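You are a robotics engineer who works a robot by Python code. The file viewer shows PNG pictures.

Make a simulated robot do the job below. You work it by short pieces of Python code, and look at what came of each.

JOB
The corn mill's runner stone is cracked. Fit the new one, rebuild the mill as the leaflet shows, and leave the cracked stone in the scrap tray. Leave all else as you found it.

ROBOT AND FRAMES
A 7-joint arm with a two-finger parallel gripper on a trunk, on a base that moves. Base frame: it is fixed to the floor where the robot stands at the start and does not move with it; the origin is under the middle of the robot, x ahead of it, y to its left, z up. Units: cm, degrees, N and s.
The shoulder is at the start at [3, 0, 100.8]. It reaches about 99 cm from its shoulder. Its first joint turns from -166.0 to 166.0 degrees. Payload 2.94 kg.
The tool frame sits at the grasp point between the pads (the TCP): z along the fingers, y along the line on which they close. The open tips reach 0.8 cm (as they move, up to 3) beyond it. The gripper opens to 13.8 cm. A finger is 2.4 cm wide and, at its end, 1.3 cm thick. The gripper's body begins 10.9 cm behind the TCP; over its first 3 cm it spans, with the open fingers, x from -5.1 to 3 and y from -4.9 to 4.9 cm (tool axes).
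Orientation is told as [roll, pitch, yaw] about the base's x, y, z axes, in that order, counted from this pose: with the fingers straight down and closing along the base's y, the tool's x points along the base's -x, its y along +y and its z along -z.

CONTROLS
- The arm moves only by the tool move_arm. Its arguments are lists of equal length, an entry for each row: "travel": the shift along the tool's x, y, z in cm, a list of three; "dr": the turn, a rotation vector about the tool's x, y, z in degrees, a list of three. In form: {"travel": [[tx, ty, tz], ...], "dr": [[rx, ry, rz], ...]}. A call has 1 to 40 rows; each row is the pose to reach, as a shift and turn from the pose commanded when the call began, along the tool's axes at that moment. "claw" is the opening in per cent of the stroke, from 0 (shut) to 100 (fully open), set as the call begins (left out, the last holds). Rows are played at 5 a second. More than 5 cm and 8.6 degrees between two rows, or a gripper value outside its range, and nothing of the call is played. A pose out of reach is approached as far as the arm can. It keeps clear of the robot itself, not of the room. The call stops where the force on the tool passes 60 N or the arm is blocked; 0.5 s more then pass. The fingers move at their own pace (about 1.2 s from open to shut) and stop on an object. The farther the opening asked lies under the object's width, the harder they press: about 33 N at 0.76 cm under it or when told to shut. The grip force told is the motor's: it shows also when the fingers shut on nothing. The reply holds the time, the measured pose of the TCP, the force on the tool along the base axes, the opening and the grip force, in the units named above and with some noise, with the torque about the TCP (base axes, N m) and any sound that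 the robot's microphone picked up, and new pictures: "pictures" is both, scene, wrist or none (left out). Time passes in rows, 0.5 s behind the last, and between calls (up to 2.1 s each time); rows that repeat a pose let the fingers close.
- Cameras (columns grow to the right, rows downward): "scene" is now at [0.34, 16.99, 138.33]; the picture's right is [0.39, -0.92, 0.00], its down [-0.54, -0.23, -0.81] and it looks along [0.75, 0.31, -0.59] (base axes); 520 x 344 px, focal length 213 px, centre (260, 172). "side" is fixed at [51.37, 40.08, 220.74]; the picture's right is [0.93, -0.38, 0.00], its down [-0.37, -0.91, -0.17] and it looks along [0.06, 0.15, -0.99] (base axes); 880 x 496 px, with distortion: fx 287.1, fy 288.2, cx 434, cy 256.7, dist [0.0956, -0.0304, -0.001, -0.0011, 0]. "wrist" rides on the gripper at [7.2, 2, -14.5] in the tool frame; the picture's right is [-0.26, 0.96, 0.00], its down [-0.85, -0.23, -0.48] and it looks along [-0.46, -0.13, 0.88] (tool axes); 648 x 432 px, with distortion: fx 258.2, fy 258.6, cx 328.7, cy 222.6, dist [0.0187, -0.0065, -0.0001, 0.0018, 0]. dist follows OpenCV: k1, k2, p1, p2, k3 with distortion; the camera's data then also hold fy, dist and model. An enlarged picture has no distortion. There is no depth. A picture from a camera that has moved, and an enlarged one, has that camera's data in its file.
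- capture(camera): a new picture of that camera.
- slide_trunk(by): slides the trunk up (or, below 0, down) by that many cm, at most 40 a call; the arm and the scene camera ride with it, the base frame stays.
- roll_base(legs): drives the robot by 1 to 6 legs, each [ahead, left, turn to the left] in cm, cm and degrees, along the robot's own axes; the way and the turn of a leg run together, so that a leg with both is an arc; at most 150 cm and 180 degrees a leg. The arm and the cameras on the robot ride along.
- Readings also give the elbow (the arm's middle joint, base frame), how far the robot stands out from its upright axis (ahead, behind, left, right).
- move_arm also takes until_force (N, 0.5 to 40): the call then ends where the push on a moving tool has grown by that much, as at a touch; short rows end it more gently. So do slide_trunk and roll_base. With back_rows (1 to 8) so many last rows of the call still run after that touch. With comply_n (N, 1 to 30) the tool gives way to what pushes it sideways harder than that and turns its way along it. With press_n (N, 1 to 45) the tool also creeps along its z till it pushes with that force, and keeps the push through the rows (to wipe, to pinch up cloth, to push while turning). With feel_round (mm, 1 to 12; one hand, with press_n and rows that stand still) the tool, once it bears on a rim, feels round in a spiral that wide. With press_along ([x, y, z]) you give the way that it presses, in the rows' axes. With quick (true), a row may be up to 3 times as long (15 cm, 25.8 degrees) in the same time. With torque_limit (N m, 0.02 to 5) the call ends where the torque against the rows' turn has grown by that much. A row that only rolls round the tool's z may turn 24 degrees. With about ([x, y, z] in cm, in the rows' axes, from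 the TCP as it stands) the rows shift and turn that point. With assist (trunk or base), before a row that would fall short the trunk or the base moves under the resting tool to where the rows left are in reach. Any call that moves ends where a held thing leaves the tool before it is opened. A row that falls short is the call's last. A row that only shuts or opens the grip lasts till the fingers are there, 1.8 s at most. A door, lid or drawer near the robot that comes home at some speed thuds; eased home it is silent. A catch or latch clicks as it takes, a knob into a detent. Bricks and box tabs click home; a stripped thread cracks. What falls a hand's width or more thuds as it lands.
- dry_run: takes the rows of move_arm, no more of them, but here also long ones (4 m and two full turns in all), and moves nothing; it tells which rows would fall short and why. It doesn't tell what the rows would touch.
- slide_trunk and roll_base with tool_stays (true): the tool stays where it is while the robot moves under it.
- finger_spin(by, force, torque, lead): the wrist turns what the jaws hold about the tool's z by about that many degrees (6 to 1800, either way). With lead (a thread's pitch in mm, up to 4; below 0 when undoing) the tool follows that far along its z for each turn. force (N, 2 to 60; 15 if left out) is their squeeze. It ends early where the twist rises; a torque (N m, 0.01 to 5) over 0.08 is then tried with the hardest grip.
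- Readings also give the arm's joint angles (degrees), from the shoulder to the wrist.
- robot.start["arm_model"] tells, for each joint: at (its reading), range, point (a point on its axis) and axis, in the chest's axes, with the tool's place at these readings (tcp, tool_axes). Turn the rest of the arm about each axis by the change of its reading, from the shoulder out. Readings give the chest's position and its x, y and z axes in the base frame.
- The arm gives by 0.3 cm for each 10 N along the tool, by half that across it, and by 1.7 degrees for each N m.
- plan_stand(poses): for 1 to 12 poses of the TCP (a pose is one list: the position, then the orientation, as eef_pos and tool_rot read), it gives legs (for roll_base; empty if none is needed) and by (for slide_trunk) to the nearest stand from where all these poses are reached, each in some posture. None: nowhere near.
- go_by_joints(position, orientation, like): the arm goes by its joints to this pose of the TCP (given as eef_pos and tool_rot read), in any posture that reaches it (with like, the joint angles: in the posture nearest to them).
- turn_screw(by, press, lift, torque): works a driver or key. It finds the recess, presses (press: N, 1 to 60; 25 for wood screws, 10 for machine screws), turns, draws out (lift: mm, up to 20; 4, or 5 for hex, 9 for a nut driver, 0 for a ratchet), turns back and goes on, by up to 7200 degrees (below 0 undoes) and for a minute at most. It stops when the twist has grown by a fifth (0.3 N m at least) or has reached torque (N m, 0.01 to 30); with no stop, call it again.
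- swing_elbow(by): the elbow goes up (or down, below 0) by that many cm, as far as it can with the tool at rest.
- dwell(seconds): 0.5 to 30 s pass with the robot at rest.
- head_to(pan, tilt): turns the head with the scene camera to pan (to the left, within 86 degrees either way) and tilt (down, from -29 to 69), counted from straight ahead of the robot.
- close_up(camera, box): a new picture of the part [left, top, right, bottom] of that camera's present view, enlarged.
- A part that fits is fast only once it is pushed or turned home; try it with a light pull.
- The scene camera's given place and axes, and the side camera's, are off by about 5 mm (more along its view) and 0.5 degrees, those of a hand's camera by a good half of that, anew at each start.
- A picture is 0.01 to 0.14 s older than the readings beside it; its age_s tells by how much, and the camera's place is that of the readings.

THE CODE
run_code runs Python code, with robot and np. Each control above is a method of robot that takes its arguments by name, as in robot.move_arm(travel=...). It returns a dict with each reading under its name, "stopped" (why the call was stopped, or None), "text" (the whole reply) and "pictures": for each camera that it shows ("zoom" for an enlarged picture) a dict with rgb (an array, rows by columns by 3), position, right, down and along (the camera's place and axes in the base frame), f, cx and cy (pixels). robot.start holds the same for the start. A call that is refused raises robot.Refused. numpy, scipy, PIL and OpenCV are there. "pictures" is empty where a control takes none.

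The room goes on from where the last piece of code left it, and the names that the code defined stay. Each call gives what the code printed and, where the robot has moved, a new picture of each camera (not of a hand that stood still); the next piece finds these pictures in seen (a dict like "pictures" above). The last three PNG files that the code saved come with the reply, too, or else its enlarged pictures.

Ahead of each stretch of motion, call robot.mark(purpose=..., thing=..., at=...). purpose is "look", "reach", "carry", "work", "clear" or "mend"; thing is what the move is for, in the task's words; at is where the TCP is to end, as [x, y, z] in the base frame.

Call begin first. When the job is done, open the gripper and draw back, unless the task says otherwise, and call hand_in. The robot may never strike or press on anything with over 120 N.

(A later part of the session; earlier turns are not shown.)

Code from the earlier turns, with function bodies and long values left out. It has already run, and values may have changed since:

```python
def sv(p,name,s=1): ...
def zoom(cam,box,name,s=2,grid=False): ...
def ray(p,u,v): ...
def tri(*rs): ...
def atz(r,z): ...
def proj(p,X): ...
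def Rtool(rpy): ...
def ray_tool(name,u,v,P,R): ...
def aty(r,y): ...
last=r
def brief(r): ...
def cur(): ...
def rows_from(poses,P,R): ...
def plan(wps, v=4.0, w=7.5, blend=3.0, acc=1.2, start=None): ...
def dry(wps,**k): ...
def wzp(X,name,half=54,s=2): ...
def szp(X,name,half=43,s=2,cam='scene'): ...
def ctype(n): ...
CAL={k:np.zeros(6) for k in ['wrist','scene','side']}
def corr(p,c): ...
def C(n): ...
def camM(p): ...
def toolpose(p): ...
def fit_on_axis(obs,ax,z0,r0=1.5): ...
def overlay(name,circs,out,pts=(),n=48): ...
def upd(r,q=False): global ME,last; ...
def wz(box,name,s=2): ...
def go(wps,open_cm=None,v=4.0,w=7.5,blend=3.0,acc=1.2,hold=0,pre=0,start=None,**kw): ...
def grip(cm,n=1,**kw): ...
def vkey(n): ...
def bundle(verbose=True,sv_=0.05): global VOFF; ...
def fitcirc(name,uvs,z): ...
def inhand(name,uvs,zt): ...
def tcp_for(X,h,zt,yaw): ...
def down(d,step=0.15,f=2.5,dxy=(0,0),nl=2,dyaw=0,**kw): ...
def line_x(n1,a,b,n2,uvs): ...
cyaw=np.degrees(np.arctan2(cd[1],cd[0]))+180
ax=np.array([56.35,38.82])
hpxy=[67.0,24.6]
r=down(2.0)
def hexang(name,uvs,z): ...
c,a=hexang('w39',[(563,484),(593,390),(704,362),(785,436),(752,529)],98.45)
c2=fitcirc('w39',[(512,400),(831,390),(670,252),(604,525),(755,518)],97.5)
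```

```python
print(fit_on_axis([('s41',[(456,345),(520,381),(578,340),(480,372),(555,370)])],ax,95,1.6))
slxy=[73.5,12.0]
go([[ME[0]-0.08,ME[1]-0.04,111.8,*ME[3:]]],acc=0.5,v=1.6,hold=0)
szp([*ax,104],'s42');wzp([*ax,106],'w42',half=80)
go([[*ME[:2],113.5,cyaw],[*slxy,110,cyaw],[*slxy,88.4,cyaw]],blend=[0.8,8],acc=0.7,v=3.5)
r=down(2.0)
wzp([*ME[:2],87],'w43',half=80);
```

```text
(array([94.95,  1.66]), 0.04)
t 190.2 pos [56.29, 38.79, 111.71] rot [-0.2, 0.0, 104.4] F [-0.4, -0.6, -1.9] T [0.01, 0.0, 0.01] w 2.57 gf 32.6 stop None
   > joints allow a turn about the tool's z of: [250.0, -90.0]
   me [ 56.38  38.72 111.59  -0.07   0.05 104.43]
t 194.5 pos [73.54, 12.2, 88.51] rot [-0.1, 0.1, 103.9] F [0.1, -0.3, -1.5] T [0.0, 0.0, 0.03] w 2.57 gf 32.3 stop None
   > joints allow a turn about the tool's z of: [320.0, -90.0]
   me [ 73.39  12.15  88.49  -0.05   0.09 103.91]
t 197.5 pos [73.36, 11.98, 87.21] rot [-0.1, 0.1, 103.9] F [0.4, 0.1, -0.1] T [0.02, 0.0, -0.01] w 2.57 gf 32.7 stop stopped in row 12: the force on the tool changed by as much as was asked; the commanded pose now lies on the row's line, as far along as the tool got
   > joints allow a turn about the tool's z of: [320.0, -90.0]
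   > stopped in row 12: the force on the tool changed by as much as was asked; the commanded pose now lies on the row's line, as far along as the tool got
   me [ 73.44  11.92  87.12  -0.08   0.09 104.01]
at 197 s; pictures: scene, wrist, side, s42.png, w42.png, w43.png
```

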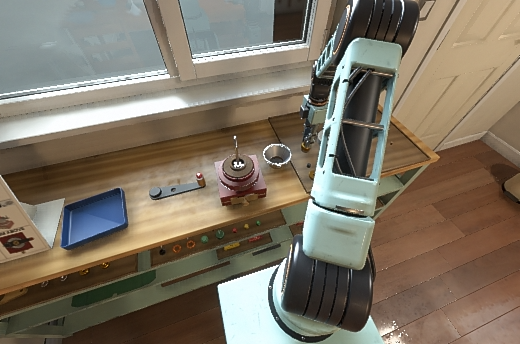

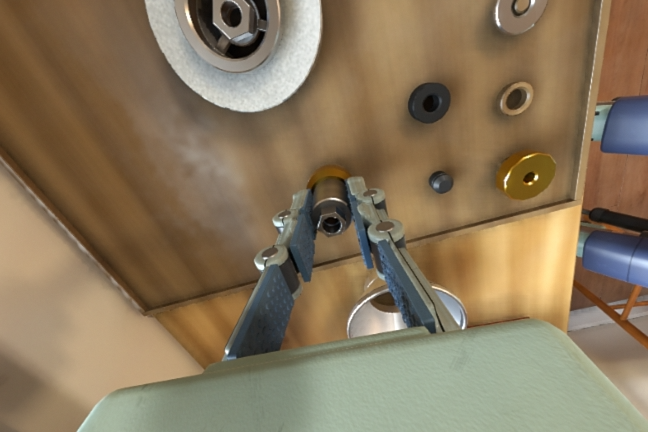

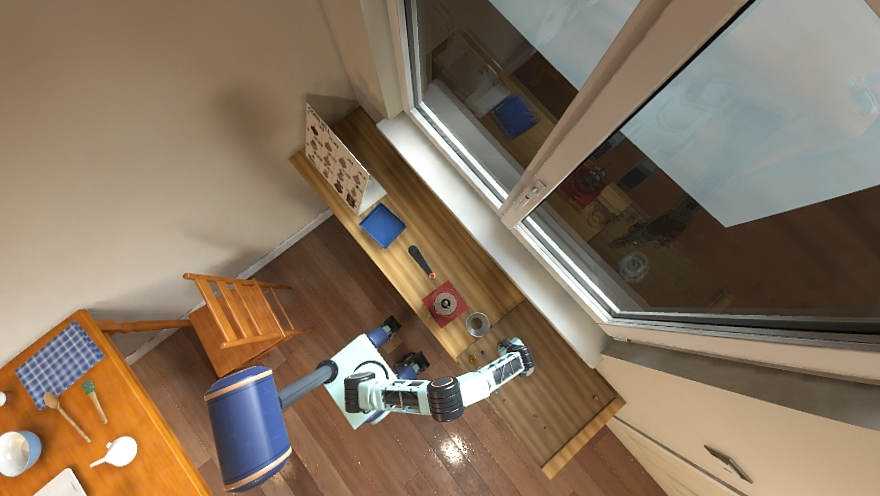

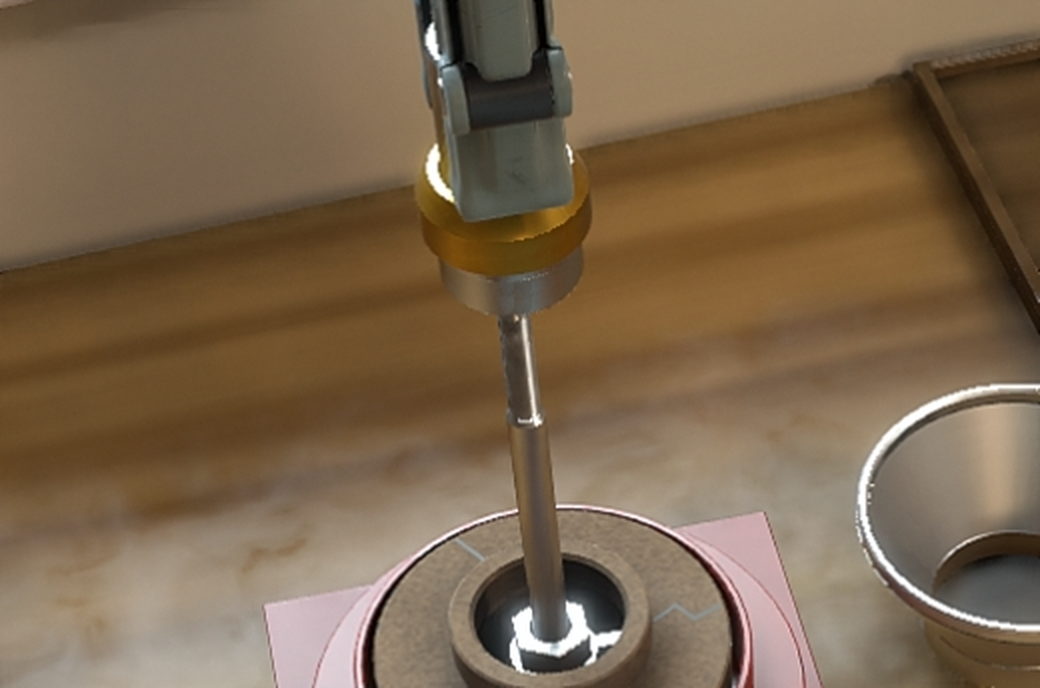

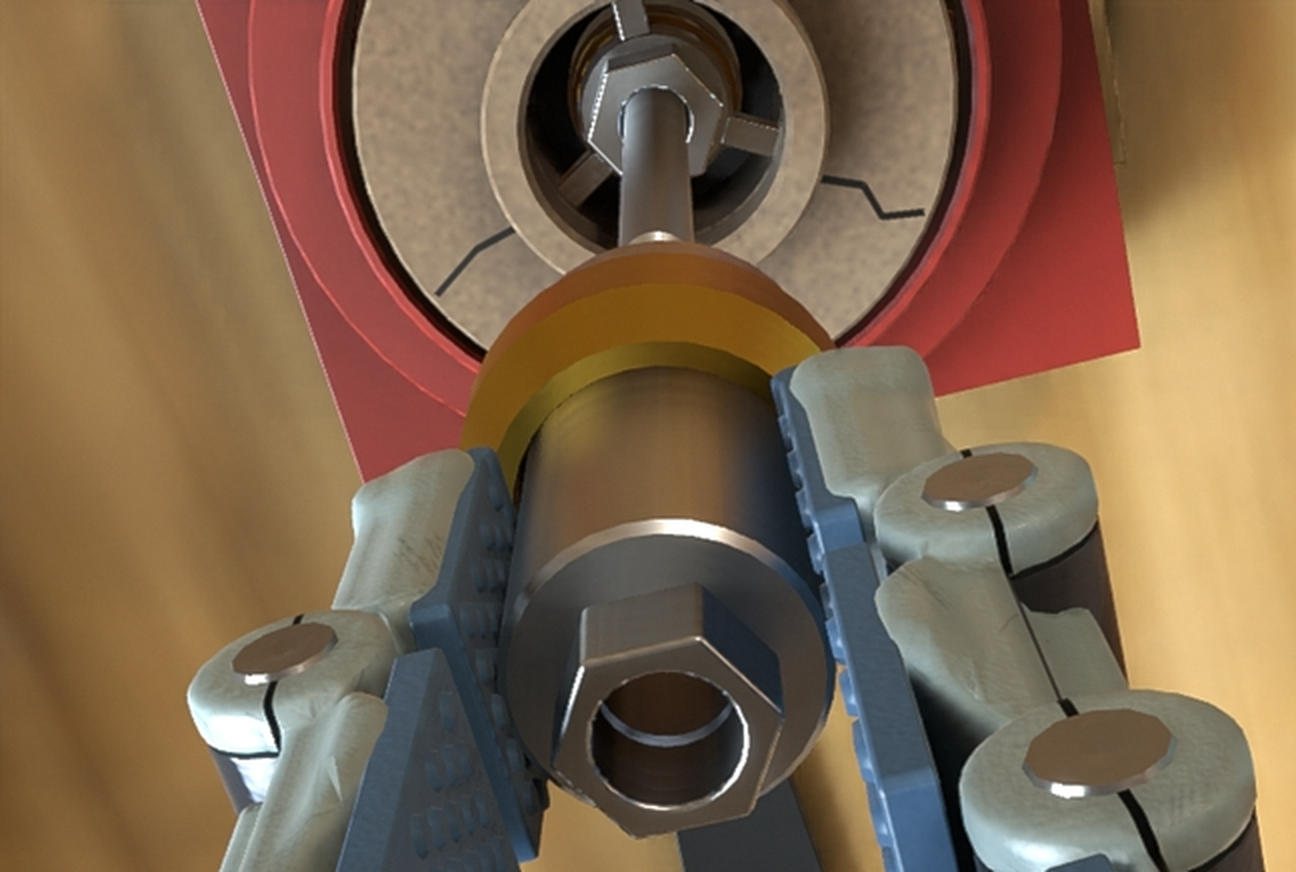

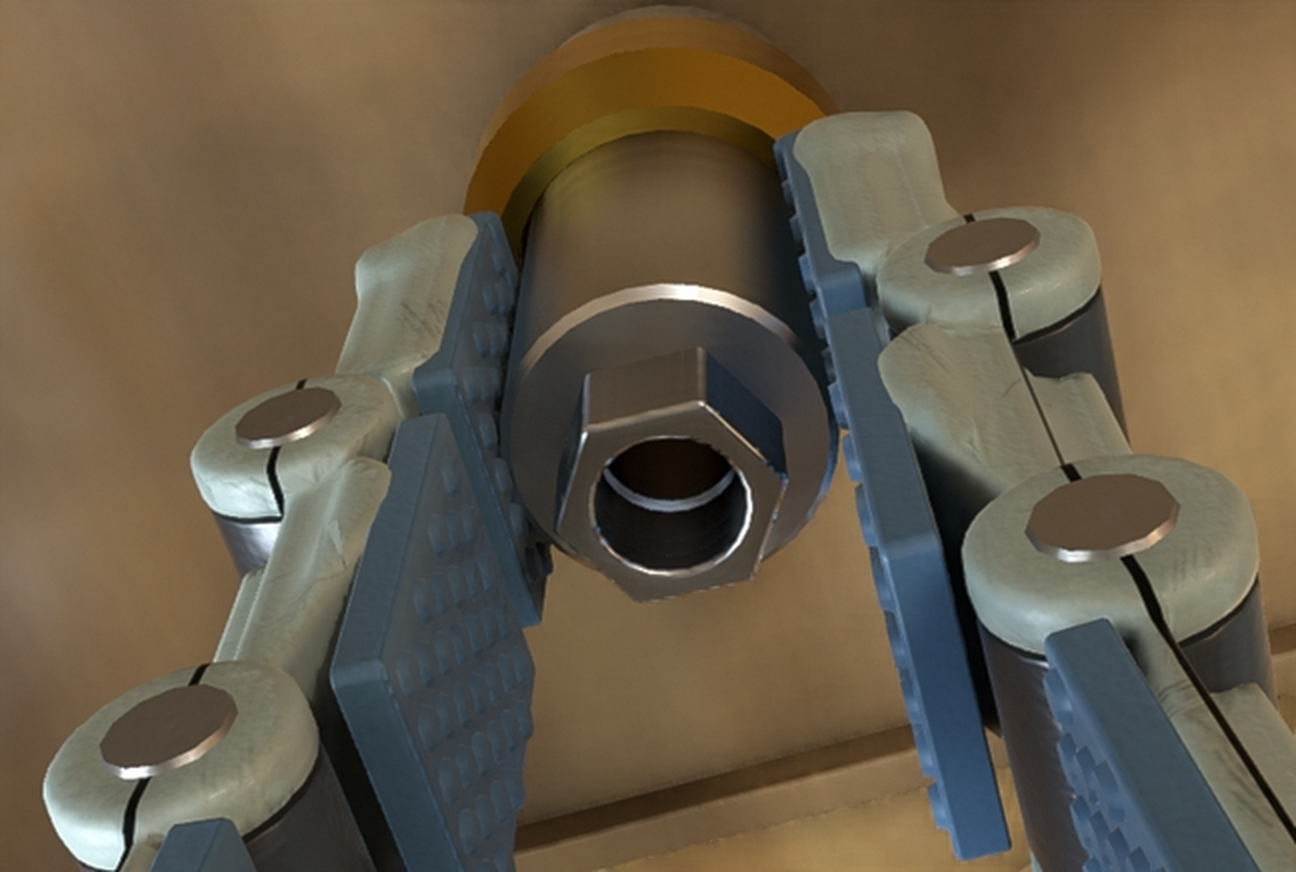

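```python
SL_SET=ME.copy()
robot.mark(purpose='clear',thing='drive sleeve with brass collar',at=ME[:3].tolist())
grip(5.0); wzp([*ME[:2],87],'w44',half=80); wz([140,0,326,124],'w44s')
print('old hex',hexang('w42',[(587,138),(609,70),(677,52),(724,104),(703,168)],91.9))
print('neck top',fit_on_axis([('w42',[(481,125),(829,125),(565,274),(748,268),(515,15),(795,15)])],ax,92.4,2.7),fit_on_axis([('s38',[(421,400),(624,395),(523,474),(455,455),(590,455)])],ax,92.4,2.7))
print('stone top',fit_on_axis([('w42',[(354,100),(958,100),(483,345),(838,341)])],ax,91.2,5),fit_on_axis([('s38',[(347,430),(706,425),(525,566),(400,525),(655,520)])],ax,91.2,5))
robot.mark(purpose='reach',thing='cracked runner stone',at=[*ax,94.25])
go([[*ME[:2],103,cyaw],[64,27,110.5,cyaw],[*ax,110.5,cyaw],[*ax,95.6,cyaw]],blend=[6,3,2.5],hold=1,open_cm=7.2)
wzp([*ax,92.5],'w45',half=70);
```

```text
t 198.2 pos [73.36, 11.98, 87.22] rot [-0.1, 0.1, 103.9] F [-0.1, 0.0, 0.0] T [-0.01, 0.02, 0.0] w 4.98 gf 0.1 stop None
   > mean force: [-0.2, 0.08, -0.14]
   > joints allow a turn about the tool's z of: [320.0, -90.0]
   me [ 73.45  11.92  87.13  -0.09   0.09 104.01]
old hex (array([56.44, 38.81,  1.12]), 12.986142864014928)
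neck top (array([92.38,  2.79]), 0.1) (array([92.43,  2.81]), 0.06)
stone top (array([91.5 ,  4.93]), 0.08) (array([91.28,  5.01]), 0.12)
t 202.3 pos [56.25, 39.04, 95.85] rot [-0.1, 0.1, 103.9] F [-0.7, 0.9, 0.6] T [0.01, 0.01, 0.03] w 7.19 gf 0.1 stop None
   > joints allow a turn about the tool's z of: [310.0, -140.0]
   me [ 56.16  39.03  95.92  -0.01   0.13 103.94]
at 202 s; pictures: scene, wrist, side, w44.png, w44s.png, w45.png
```

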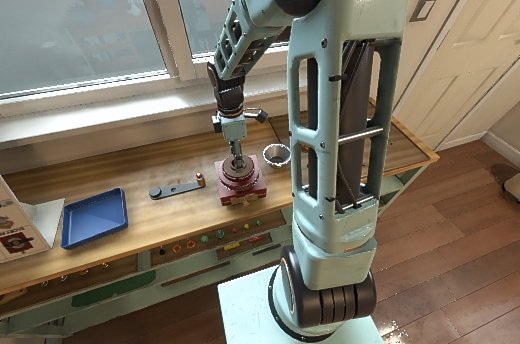

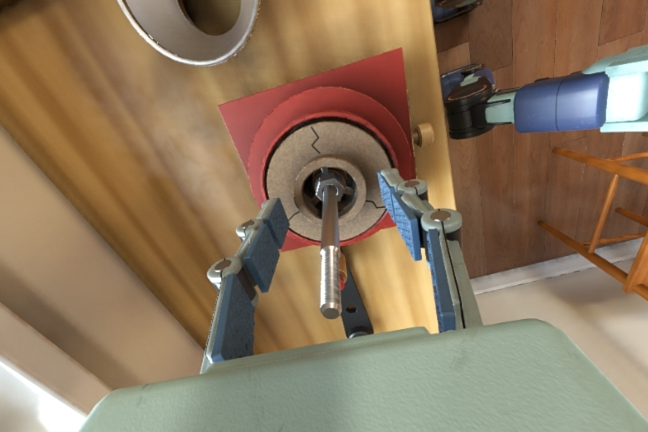

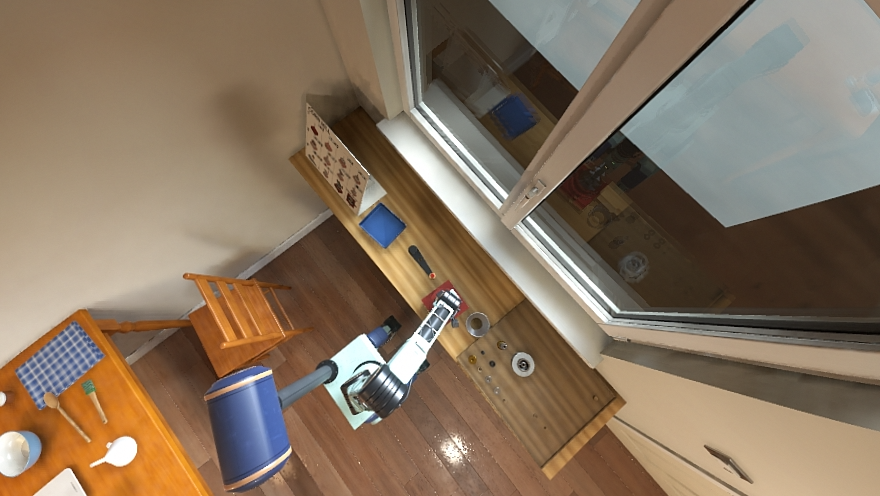

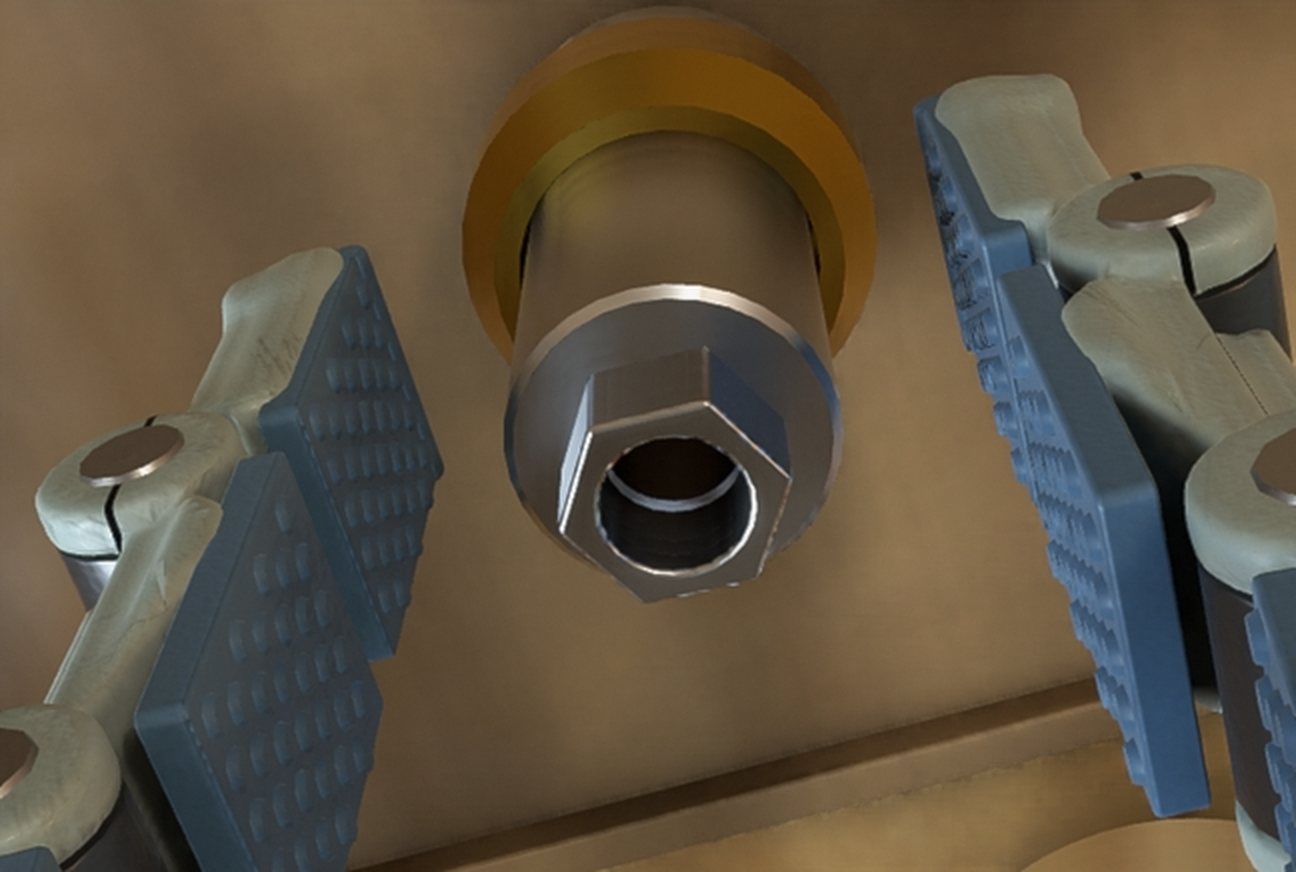

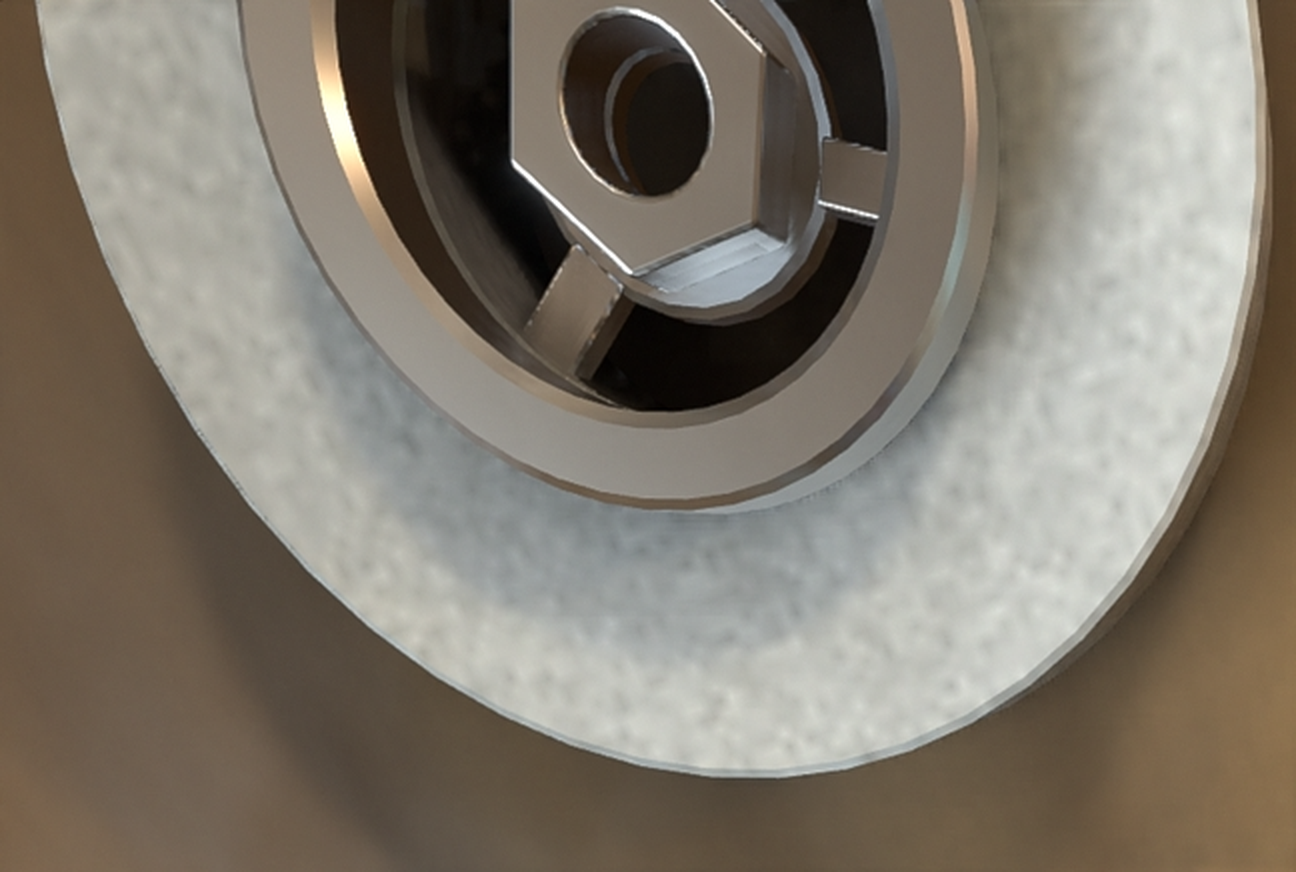

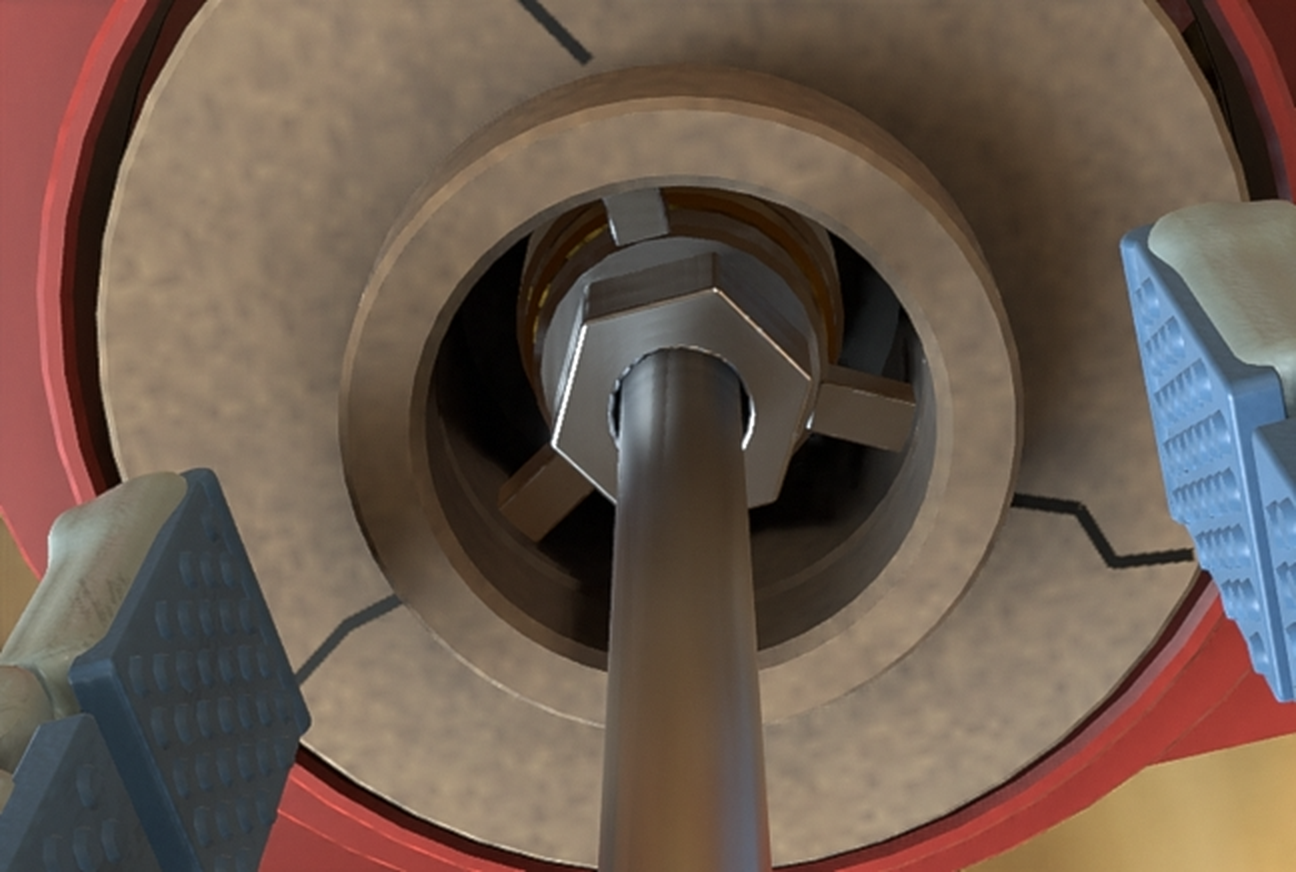

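```python
c,a=hexang('w45',[(551,444),(582,320),(716,286),(813,377),(778,502)],91.9);print(c,a); OLDHEX=a
c2=fitcirc('w45',[(338,420),(1023,410),(680,95),(605,725),(765,724),(420,622),(950,615)],92.35);print(c2)
r=down(ME[2]-94.4,step=0.3,f=5,dxy=(c[:2]+c2[0][:2])/2-ME[:2],nl=2,claw=6.6/13.8*100)
grip(4.4,n=2); ST_GRIP=ME.copy()
wzp([*ax,92.5],'w46',half=70)
robot.mark(purpose='carry',thing='cracked runner stone',at=[43,85.5,85.5])
go([[*ME[:2],ME[2]+4,*ME[3:]]],acc=0.3,hold=2,until_force=14)
wzp([*ax,96.5],'w47',half=70);szp([*ax,94],'s47');
```

```text
[56.27 38.89  1.15] 14.231373827392616
(array([56.27, 38.91,  2.81]), 0.016)
t 203.9 pos [56.53, 38.89, 94.23] rot [-0.1, 0.1, 103.9] F [0.2, -0.7, 2.0] T [-0.04, 0.02, 0.01] w 6.6 gf 0.3 stop None
   > joints allow a turn about the tool's z of: [310.0, -140.0]
   me [ 56.49  38.83  94.26   0.01   0.1  103.91]
t 204.9 pos [56.4, 38.89, 94.25] rot [0.2, 0.1, 103.8] F [-3.3, -0.6, 2.5] T [-0.01, 0.1, 0.0] w 5.56 gf 32.6 stop None
   > mean force: [-1.95, -0.23, 2.03]
   > joints allow a turn about the tool's z of: [310.0, -140.0]
   me [ 56.41  38.77  94.29   0.18   0.06 103.98]
t 207.5 pos [56.51, 38.94, 98.28] rot [0.1, 0.1, 103.9] F [-0.8, -0.9, -5.4] T [-0.03, 0.03, 0.01] w 5.56 gf 33.0 stop None
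   > mean force: [-1.09, 0.01, -5.28]
   > joints allow a turn about the tool's z of: [310.0, -140.0]
   me [ 56.44  38.92  98.31   0.     0.06 103.89]
at 208 s; pictures: scene, wrist, side, w46.png, w47.png, s47.png
```

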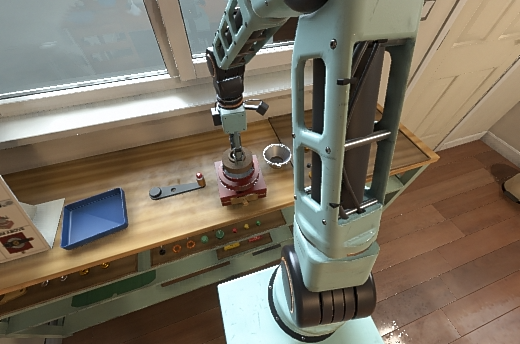

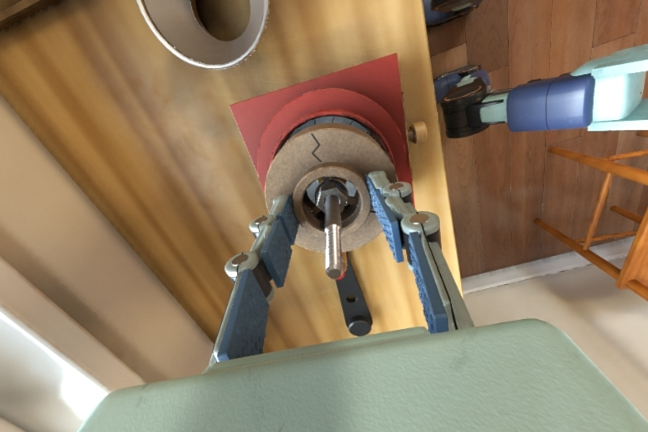

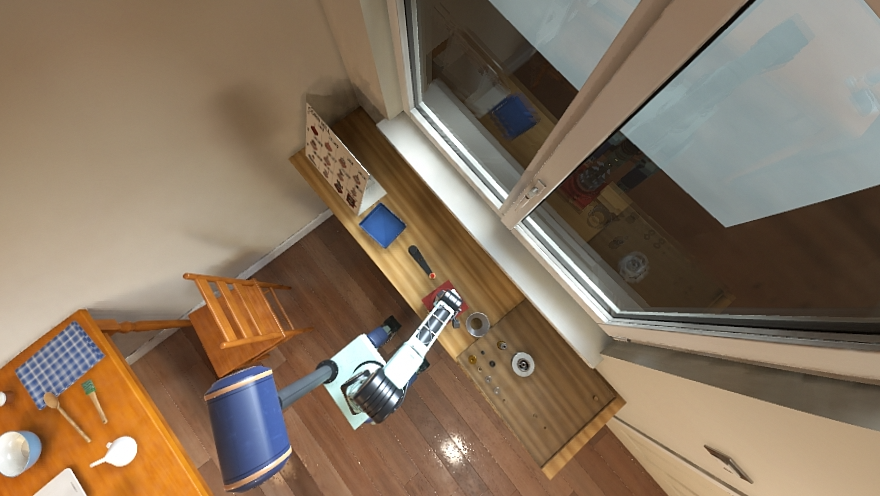

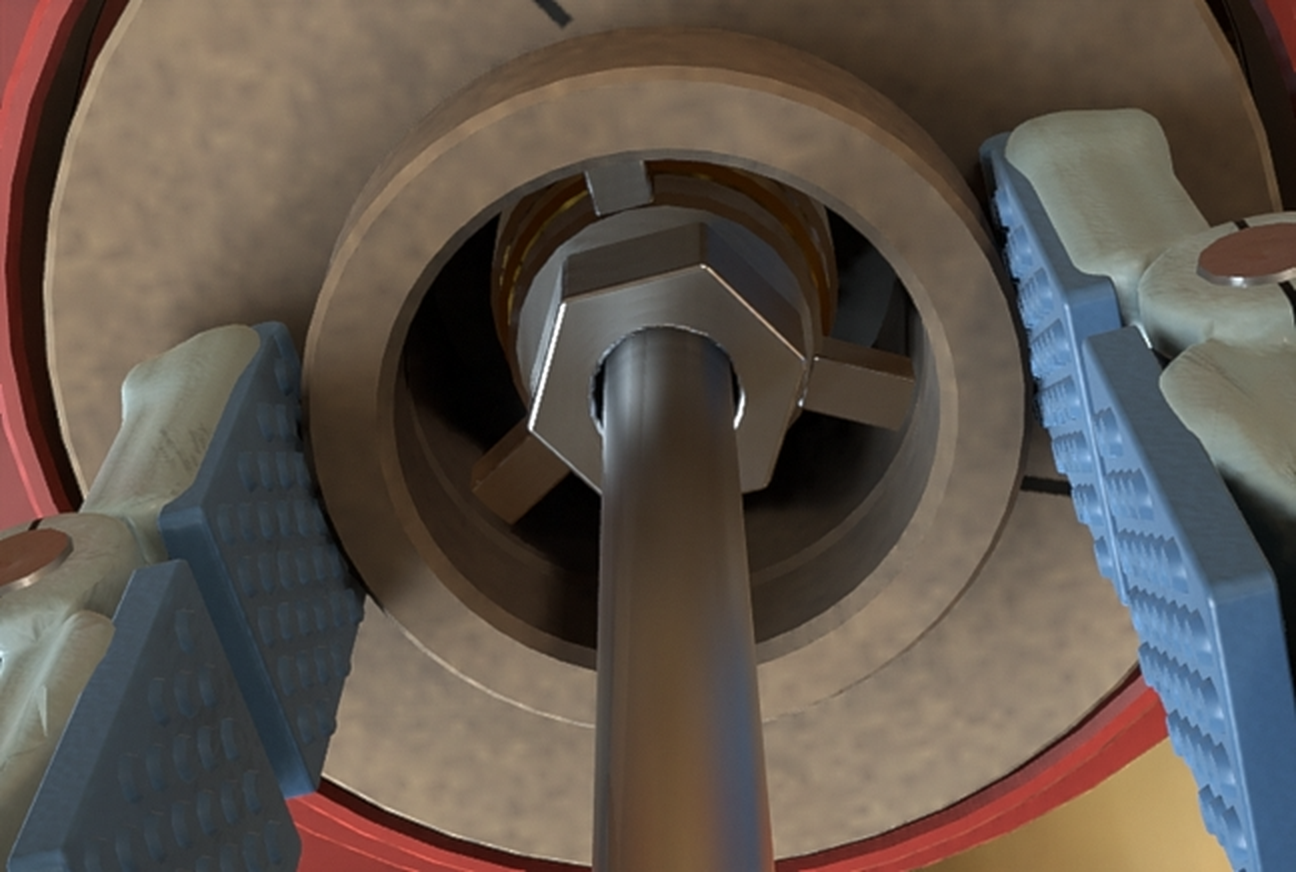

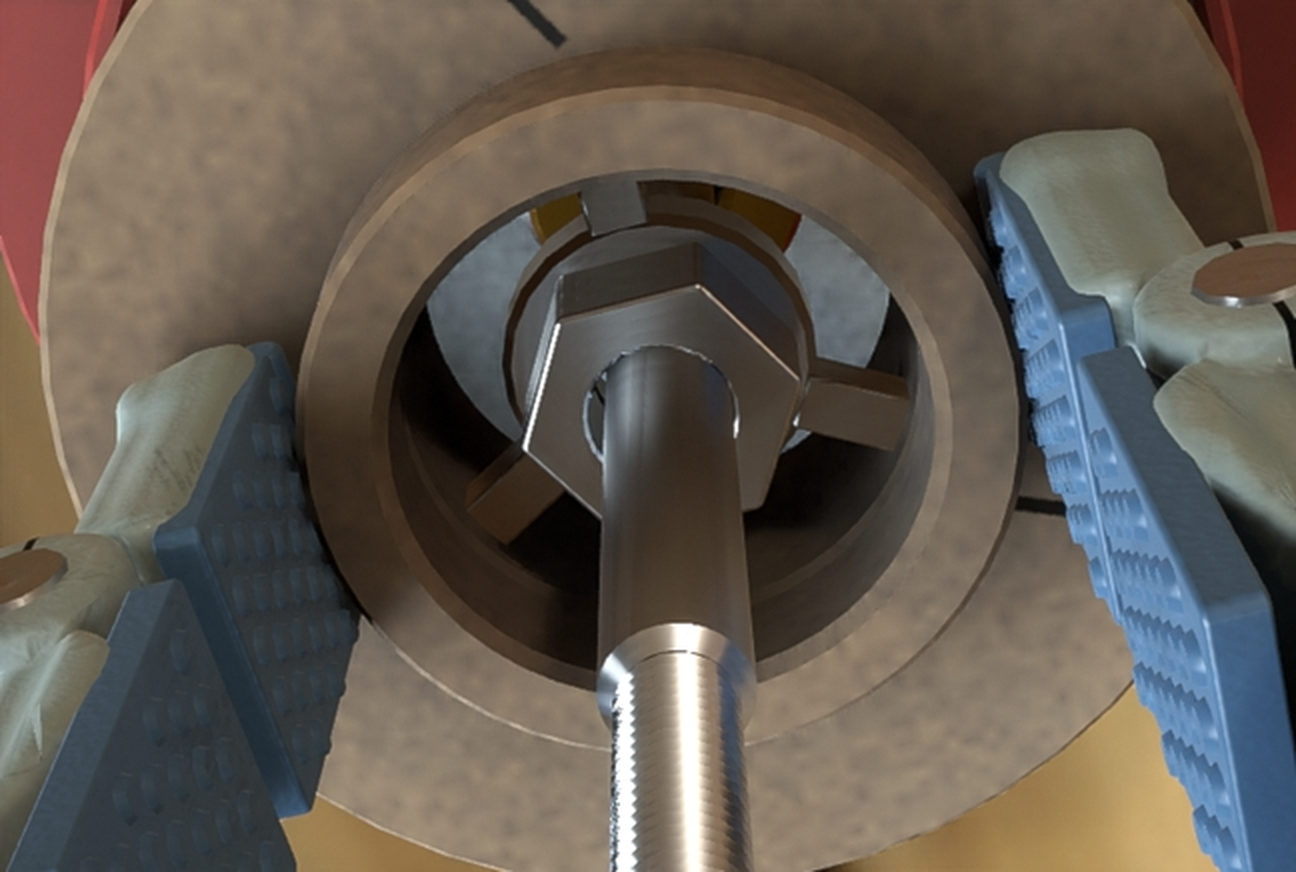

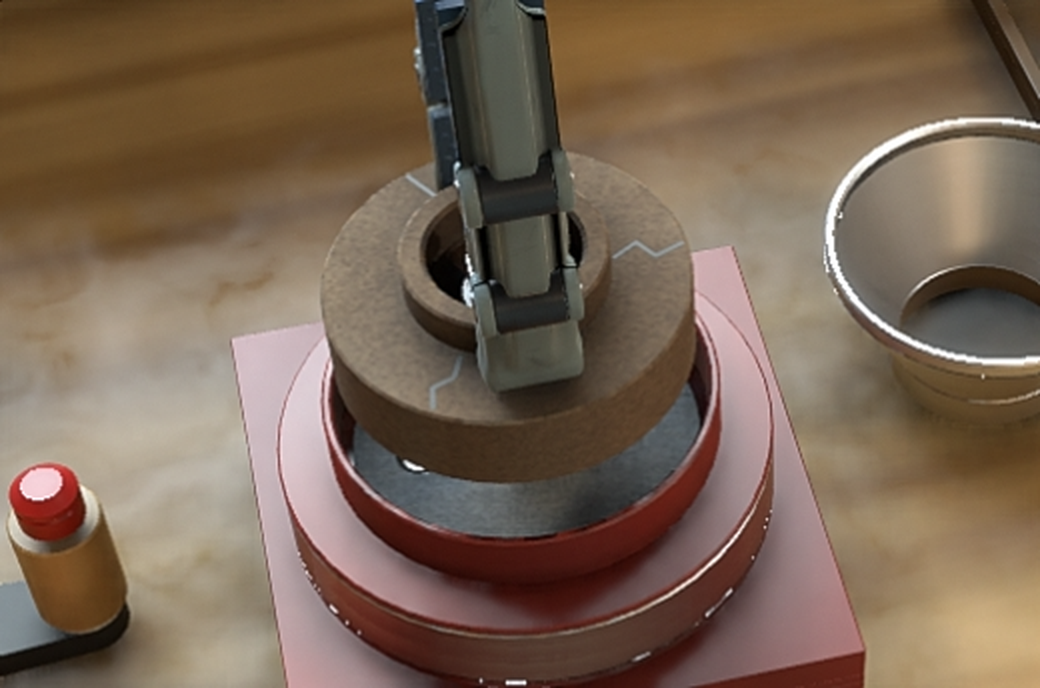

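```python
T=[tri(ray(C('s7'),*a),ray(C('t4'),*b)) for a,b in [((155,466),(360,361)),((716,456),(568,545)),((852,176),(738,363)),((376,186),(532,183))]]
print(T);trayc=np.mean([t[0] for t in T],0);print(trayc)
go([[ME[0]-0.1,ME[1]-0.05,110.6,*ME[3:]]],acc=0.5,v=1.6)
ST_OFF=ME.copy()
szp([*ax,104],'s48');wzp([*ax,107],'w48',half=80)
def dry(wps,**k):
    tr,dr=plan(wps,start=ME,**k); print(len(tr),robot.dry_run(travel=tr,dr=dr)['text'])
txy=trayc[:2]+[-0.3,-0.8]
wps=[[*ME[:2],112,cyaw],[52,55,111,cyaw],[*txy,99,cyaw],[*txy,87.2,cyaw]]
dry(wps,blend=[0.6,6,5],acc=0.7,v=3.5)
```

```text
[(array([31.84, 90.45, 83.13]), [0.05, 0.05]), (array([39.59, 74.99, 82.75]), [0.11, 0.11]), (array([53.18, 81.69, 82.89]), [0.07, 0.07]), (array([45.56, 97.2 , 82.94]), [0.1, 0.1])]
[42.54 86.08 82.93]
t 210.0 pos [56.31, 38.92, 110.47] rot [0.1, 0.2, 103.8] F [0.6, 0.5, -5.4] T [-0.02, 0.01, 0.03] w 5.56 gf 33.1 stop None
   > joints allow a turn about the tool's z of: [250.0, -90.0]
   me [ 56.34  38.73 110.46   0.05   0.05 103.85]
23 every row is in reach
at 210 s; pictures: scene, wrist, side, s48.png, w48.png
```

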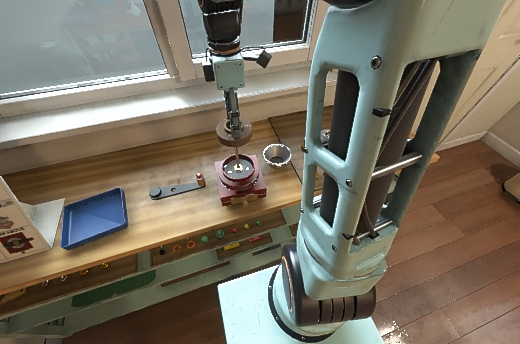

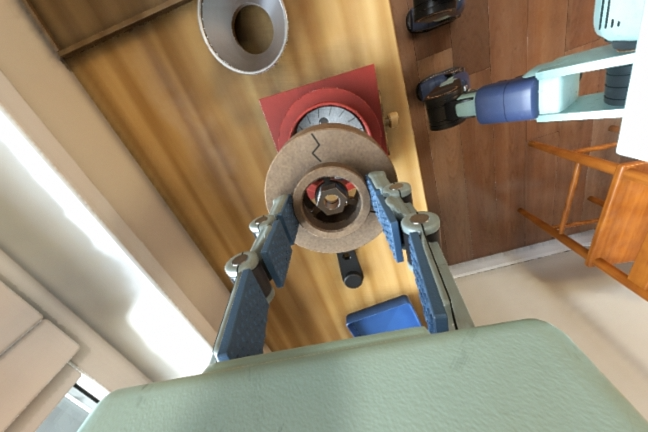

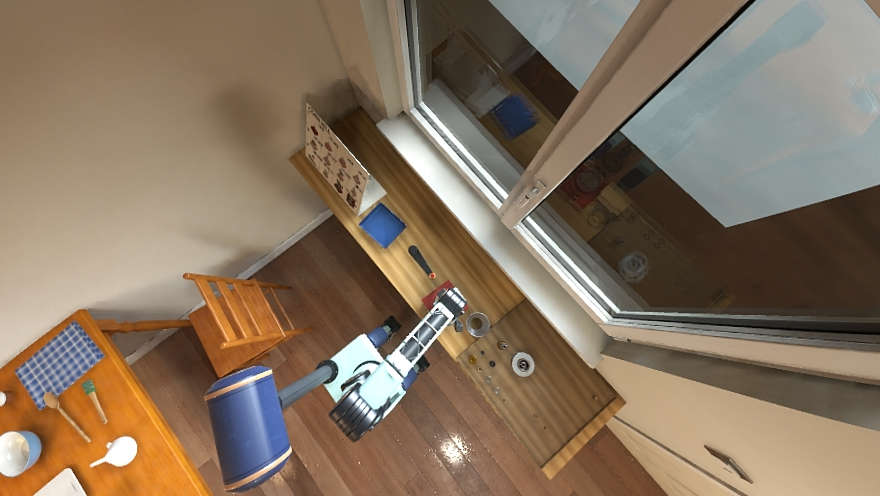

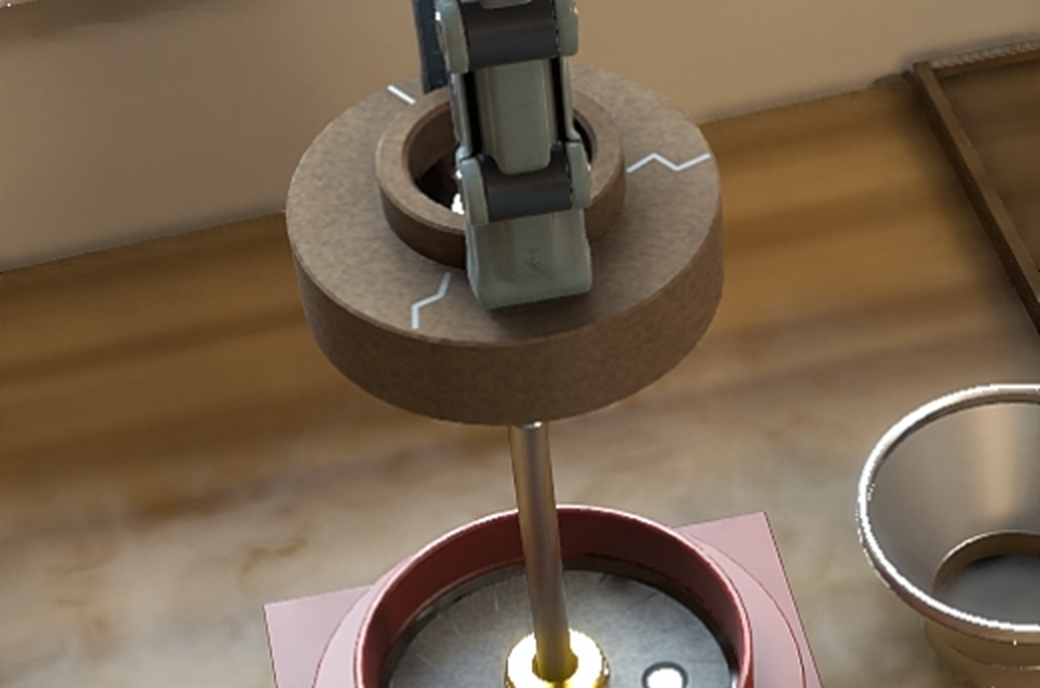

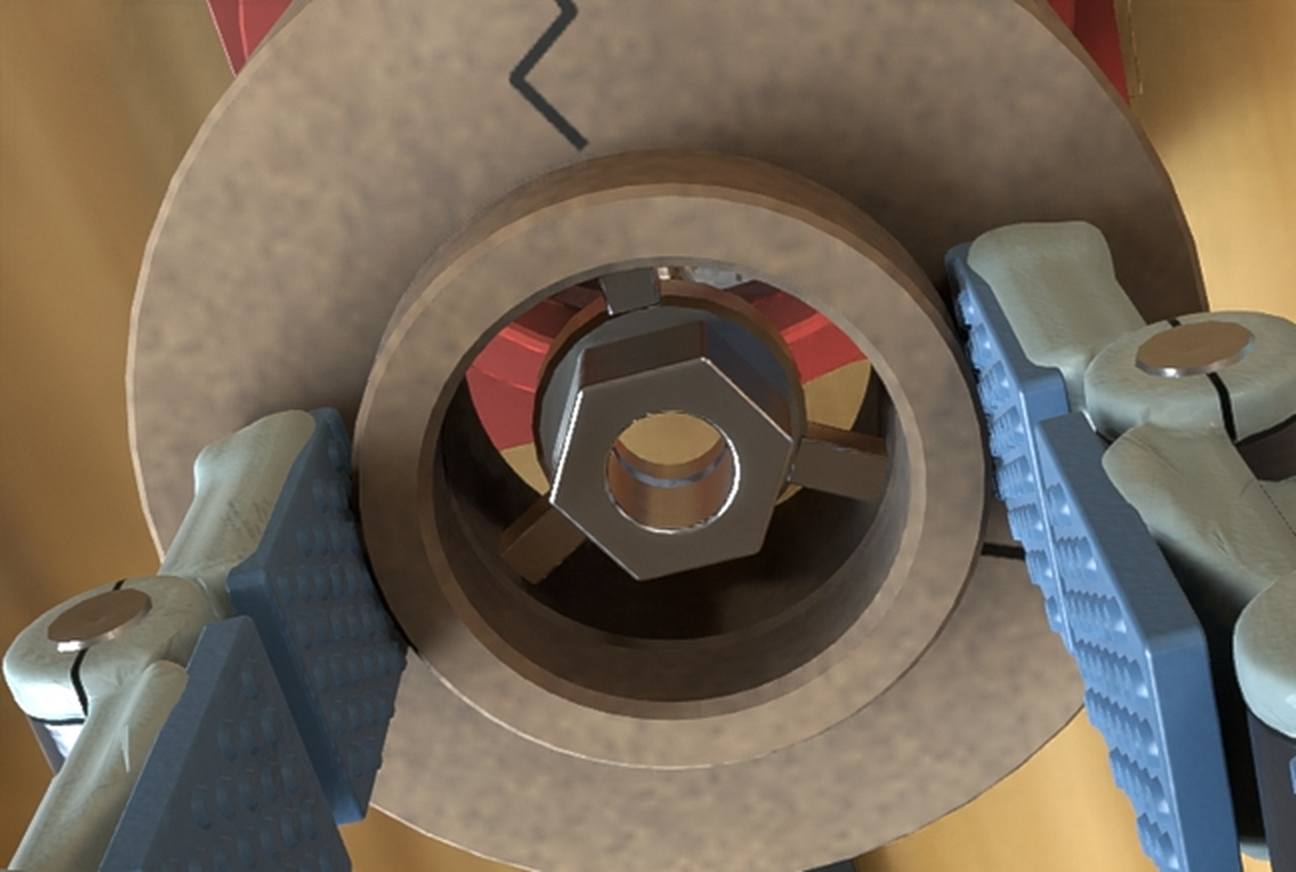

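```python
sp_=robot.start['pictures']
print('leaflet top',tri(ray(corr(sp_['scene'],CAL['scene']),101,119),ray(corr(sp_['side'],CAL['side']),370,175)))
go(wps,blend=[0.6,6,5],acc=0.7,v=3.5)
print(last['joint angles'],last['chest position'])
if not last['stopped']: r=down(2.4,step=0.18,f=3.5)
szp([*txy,83],'s49',half=55);wzp([*ME[:2],83],'w49',half=200,s=1.5);
```

```text
leaflet top (array([ 46.76, 100.5 , 106.39]), [0.02, 0.02])
t 215.1 pos [42.17, 85.35, 87.39] rot [-0.1, -0.3, 104.5] F [-0.4, -0.2, -5.6] T [-0.04, 0.0, 0.0] w 5.56 gf 32.6 stop None
   > joints allow a turn about the tool's z of: [220.0, -150.0]
   me [ 42.16  85.37  87.23  -0.03  -0.25 104.39]
[-42.4, 65.6, 21.3, 49.5, -21.0, 67.6, -27.8] [13.94, 21.93, 112.69]
t 217.8 pos [42.25, 85.42, 85.93] rot [0.0, -0.3, 104.5] F [0.5, -0.1, -4.4] T [-0.01, 0.06, -0.01] w 5.56 gf 32.2 stop stopped in row 11: the force on the tool changed by as much as was asked; the commanded pose now lies on the row's line, as far along as the tool got
   > joints allow a turn about the tool's z of: [220.0, -150.0]
   > stopped in row 11: the force on the tool changed by as much as was asked; the commanded pose now lies on the row's line, as far along as the tool got
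   me [ 42.15  85.32  85.86   0.03  -0.25 104.4 ]
at 218 s; pictures: scene, wrist, side, s49.png, w49.png
```

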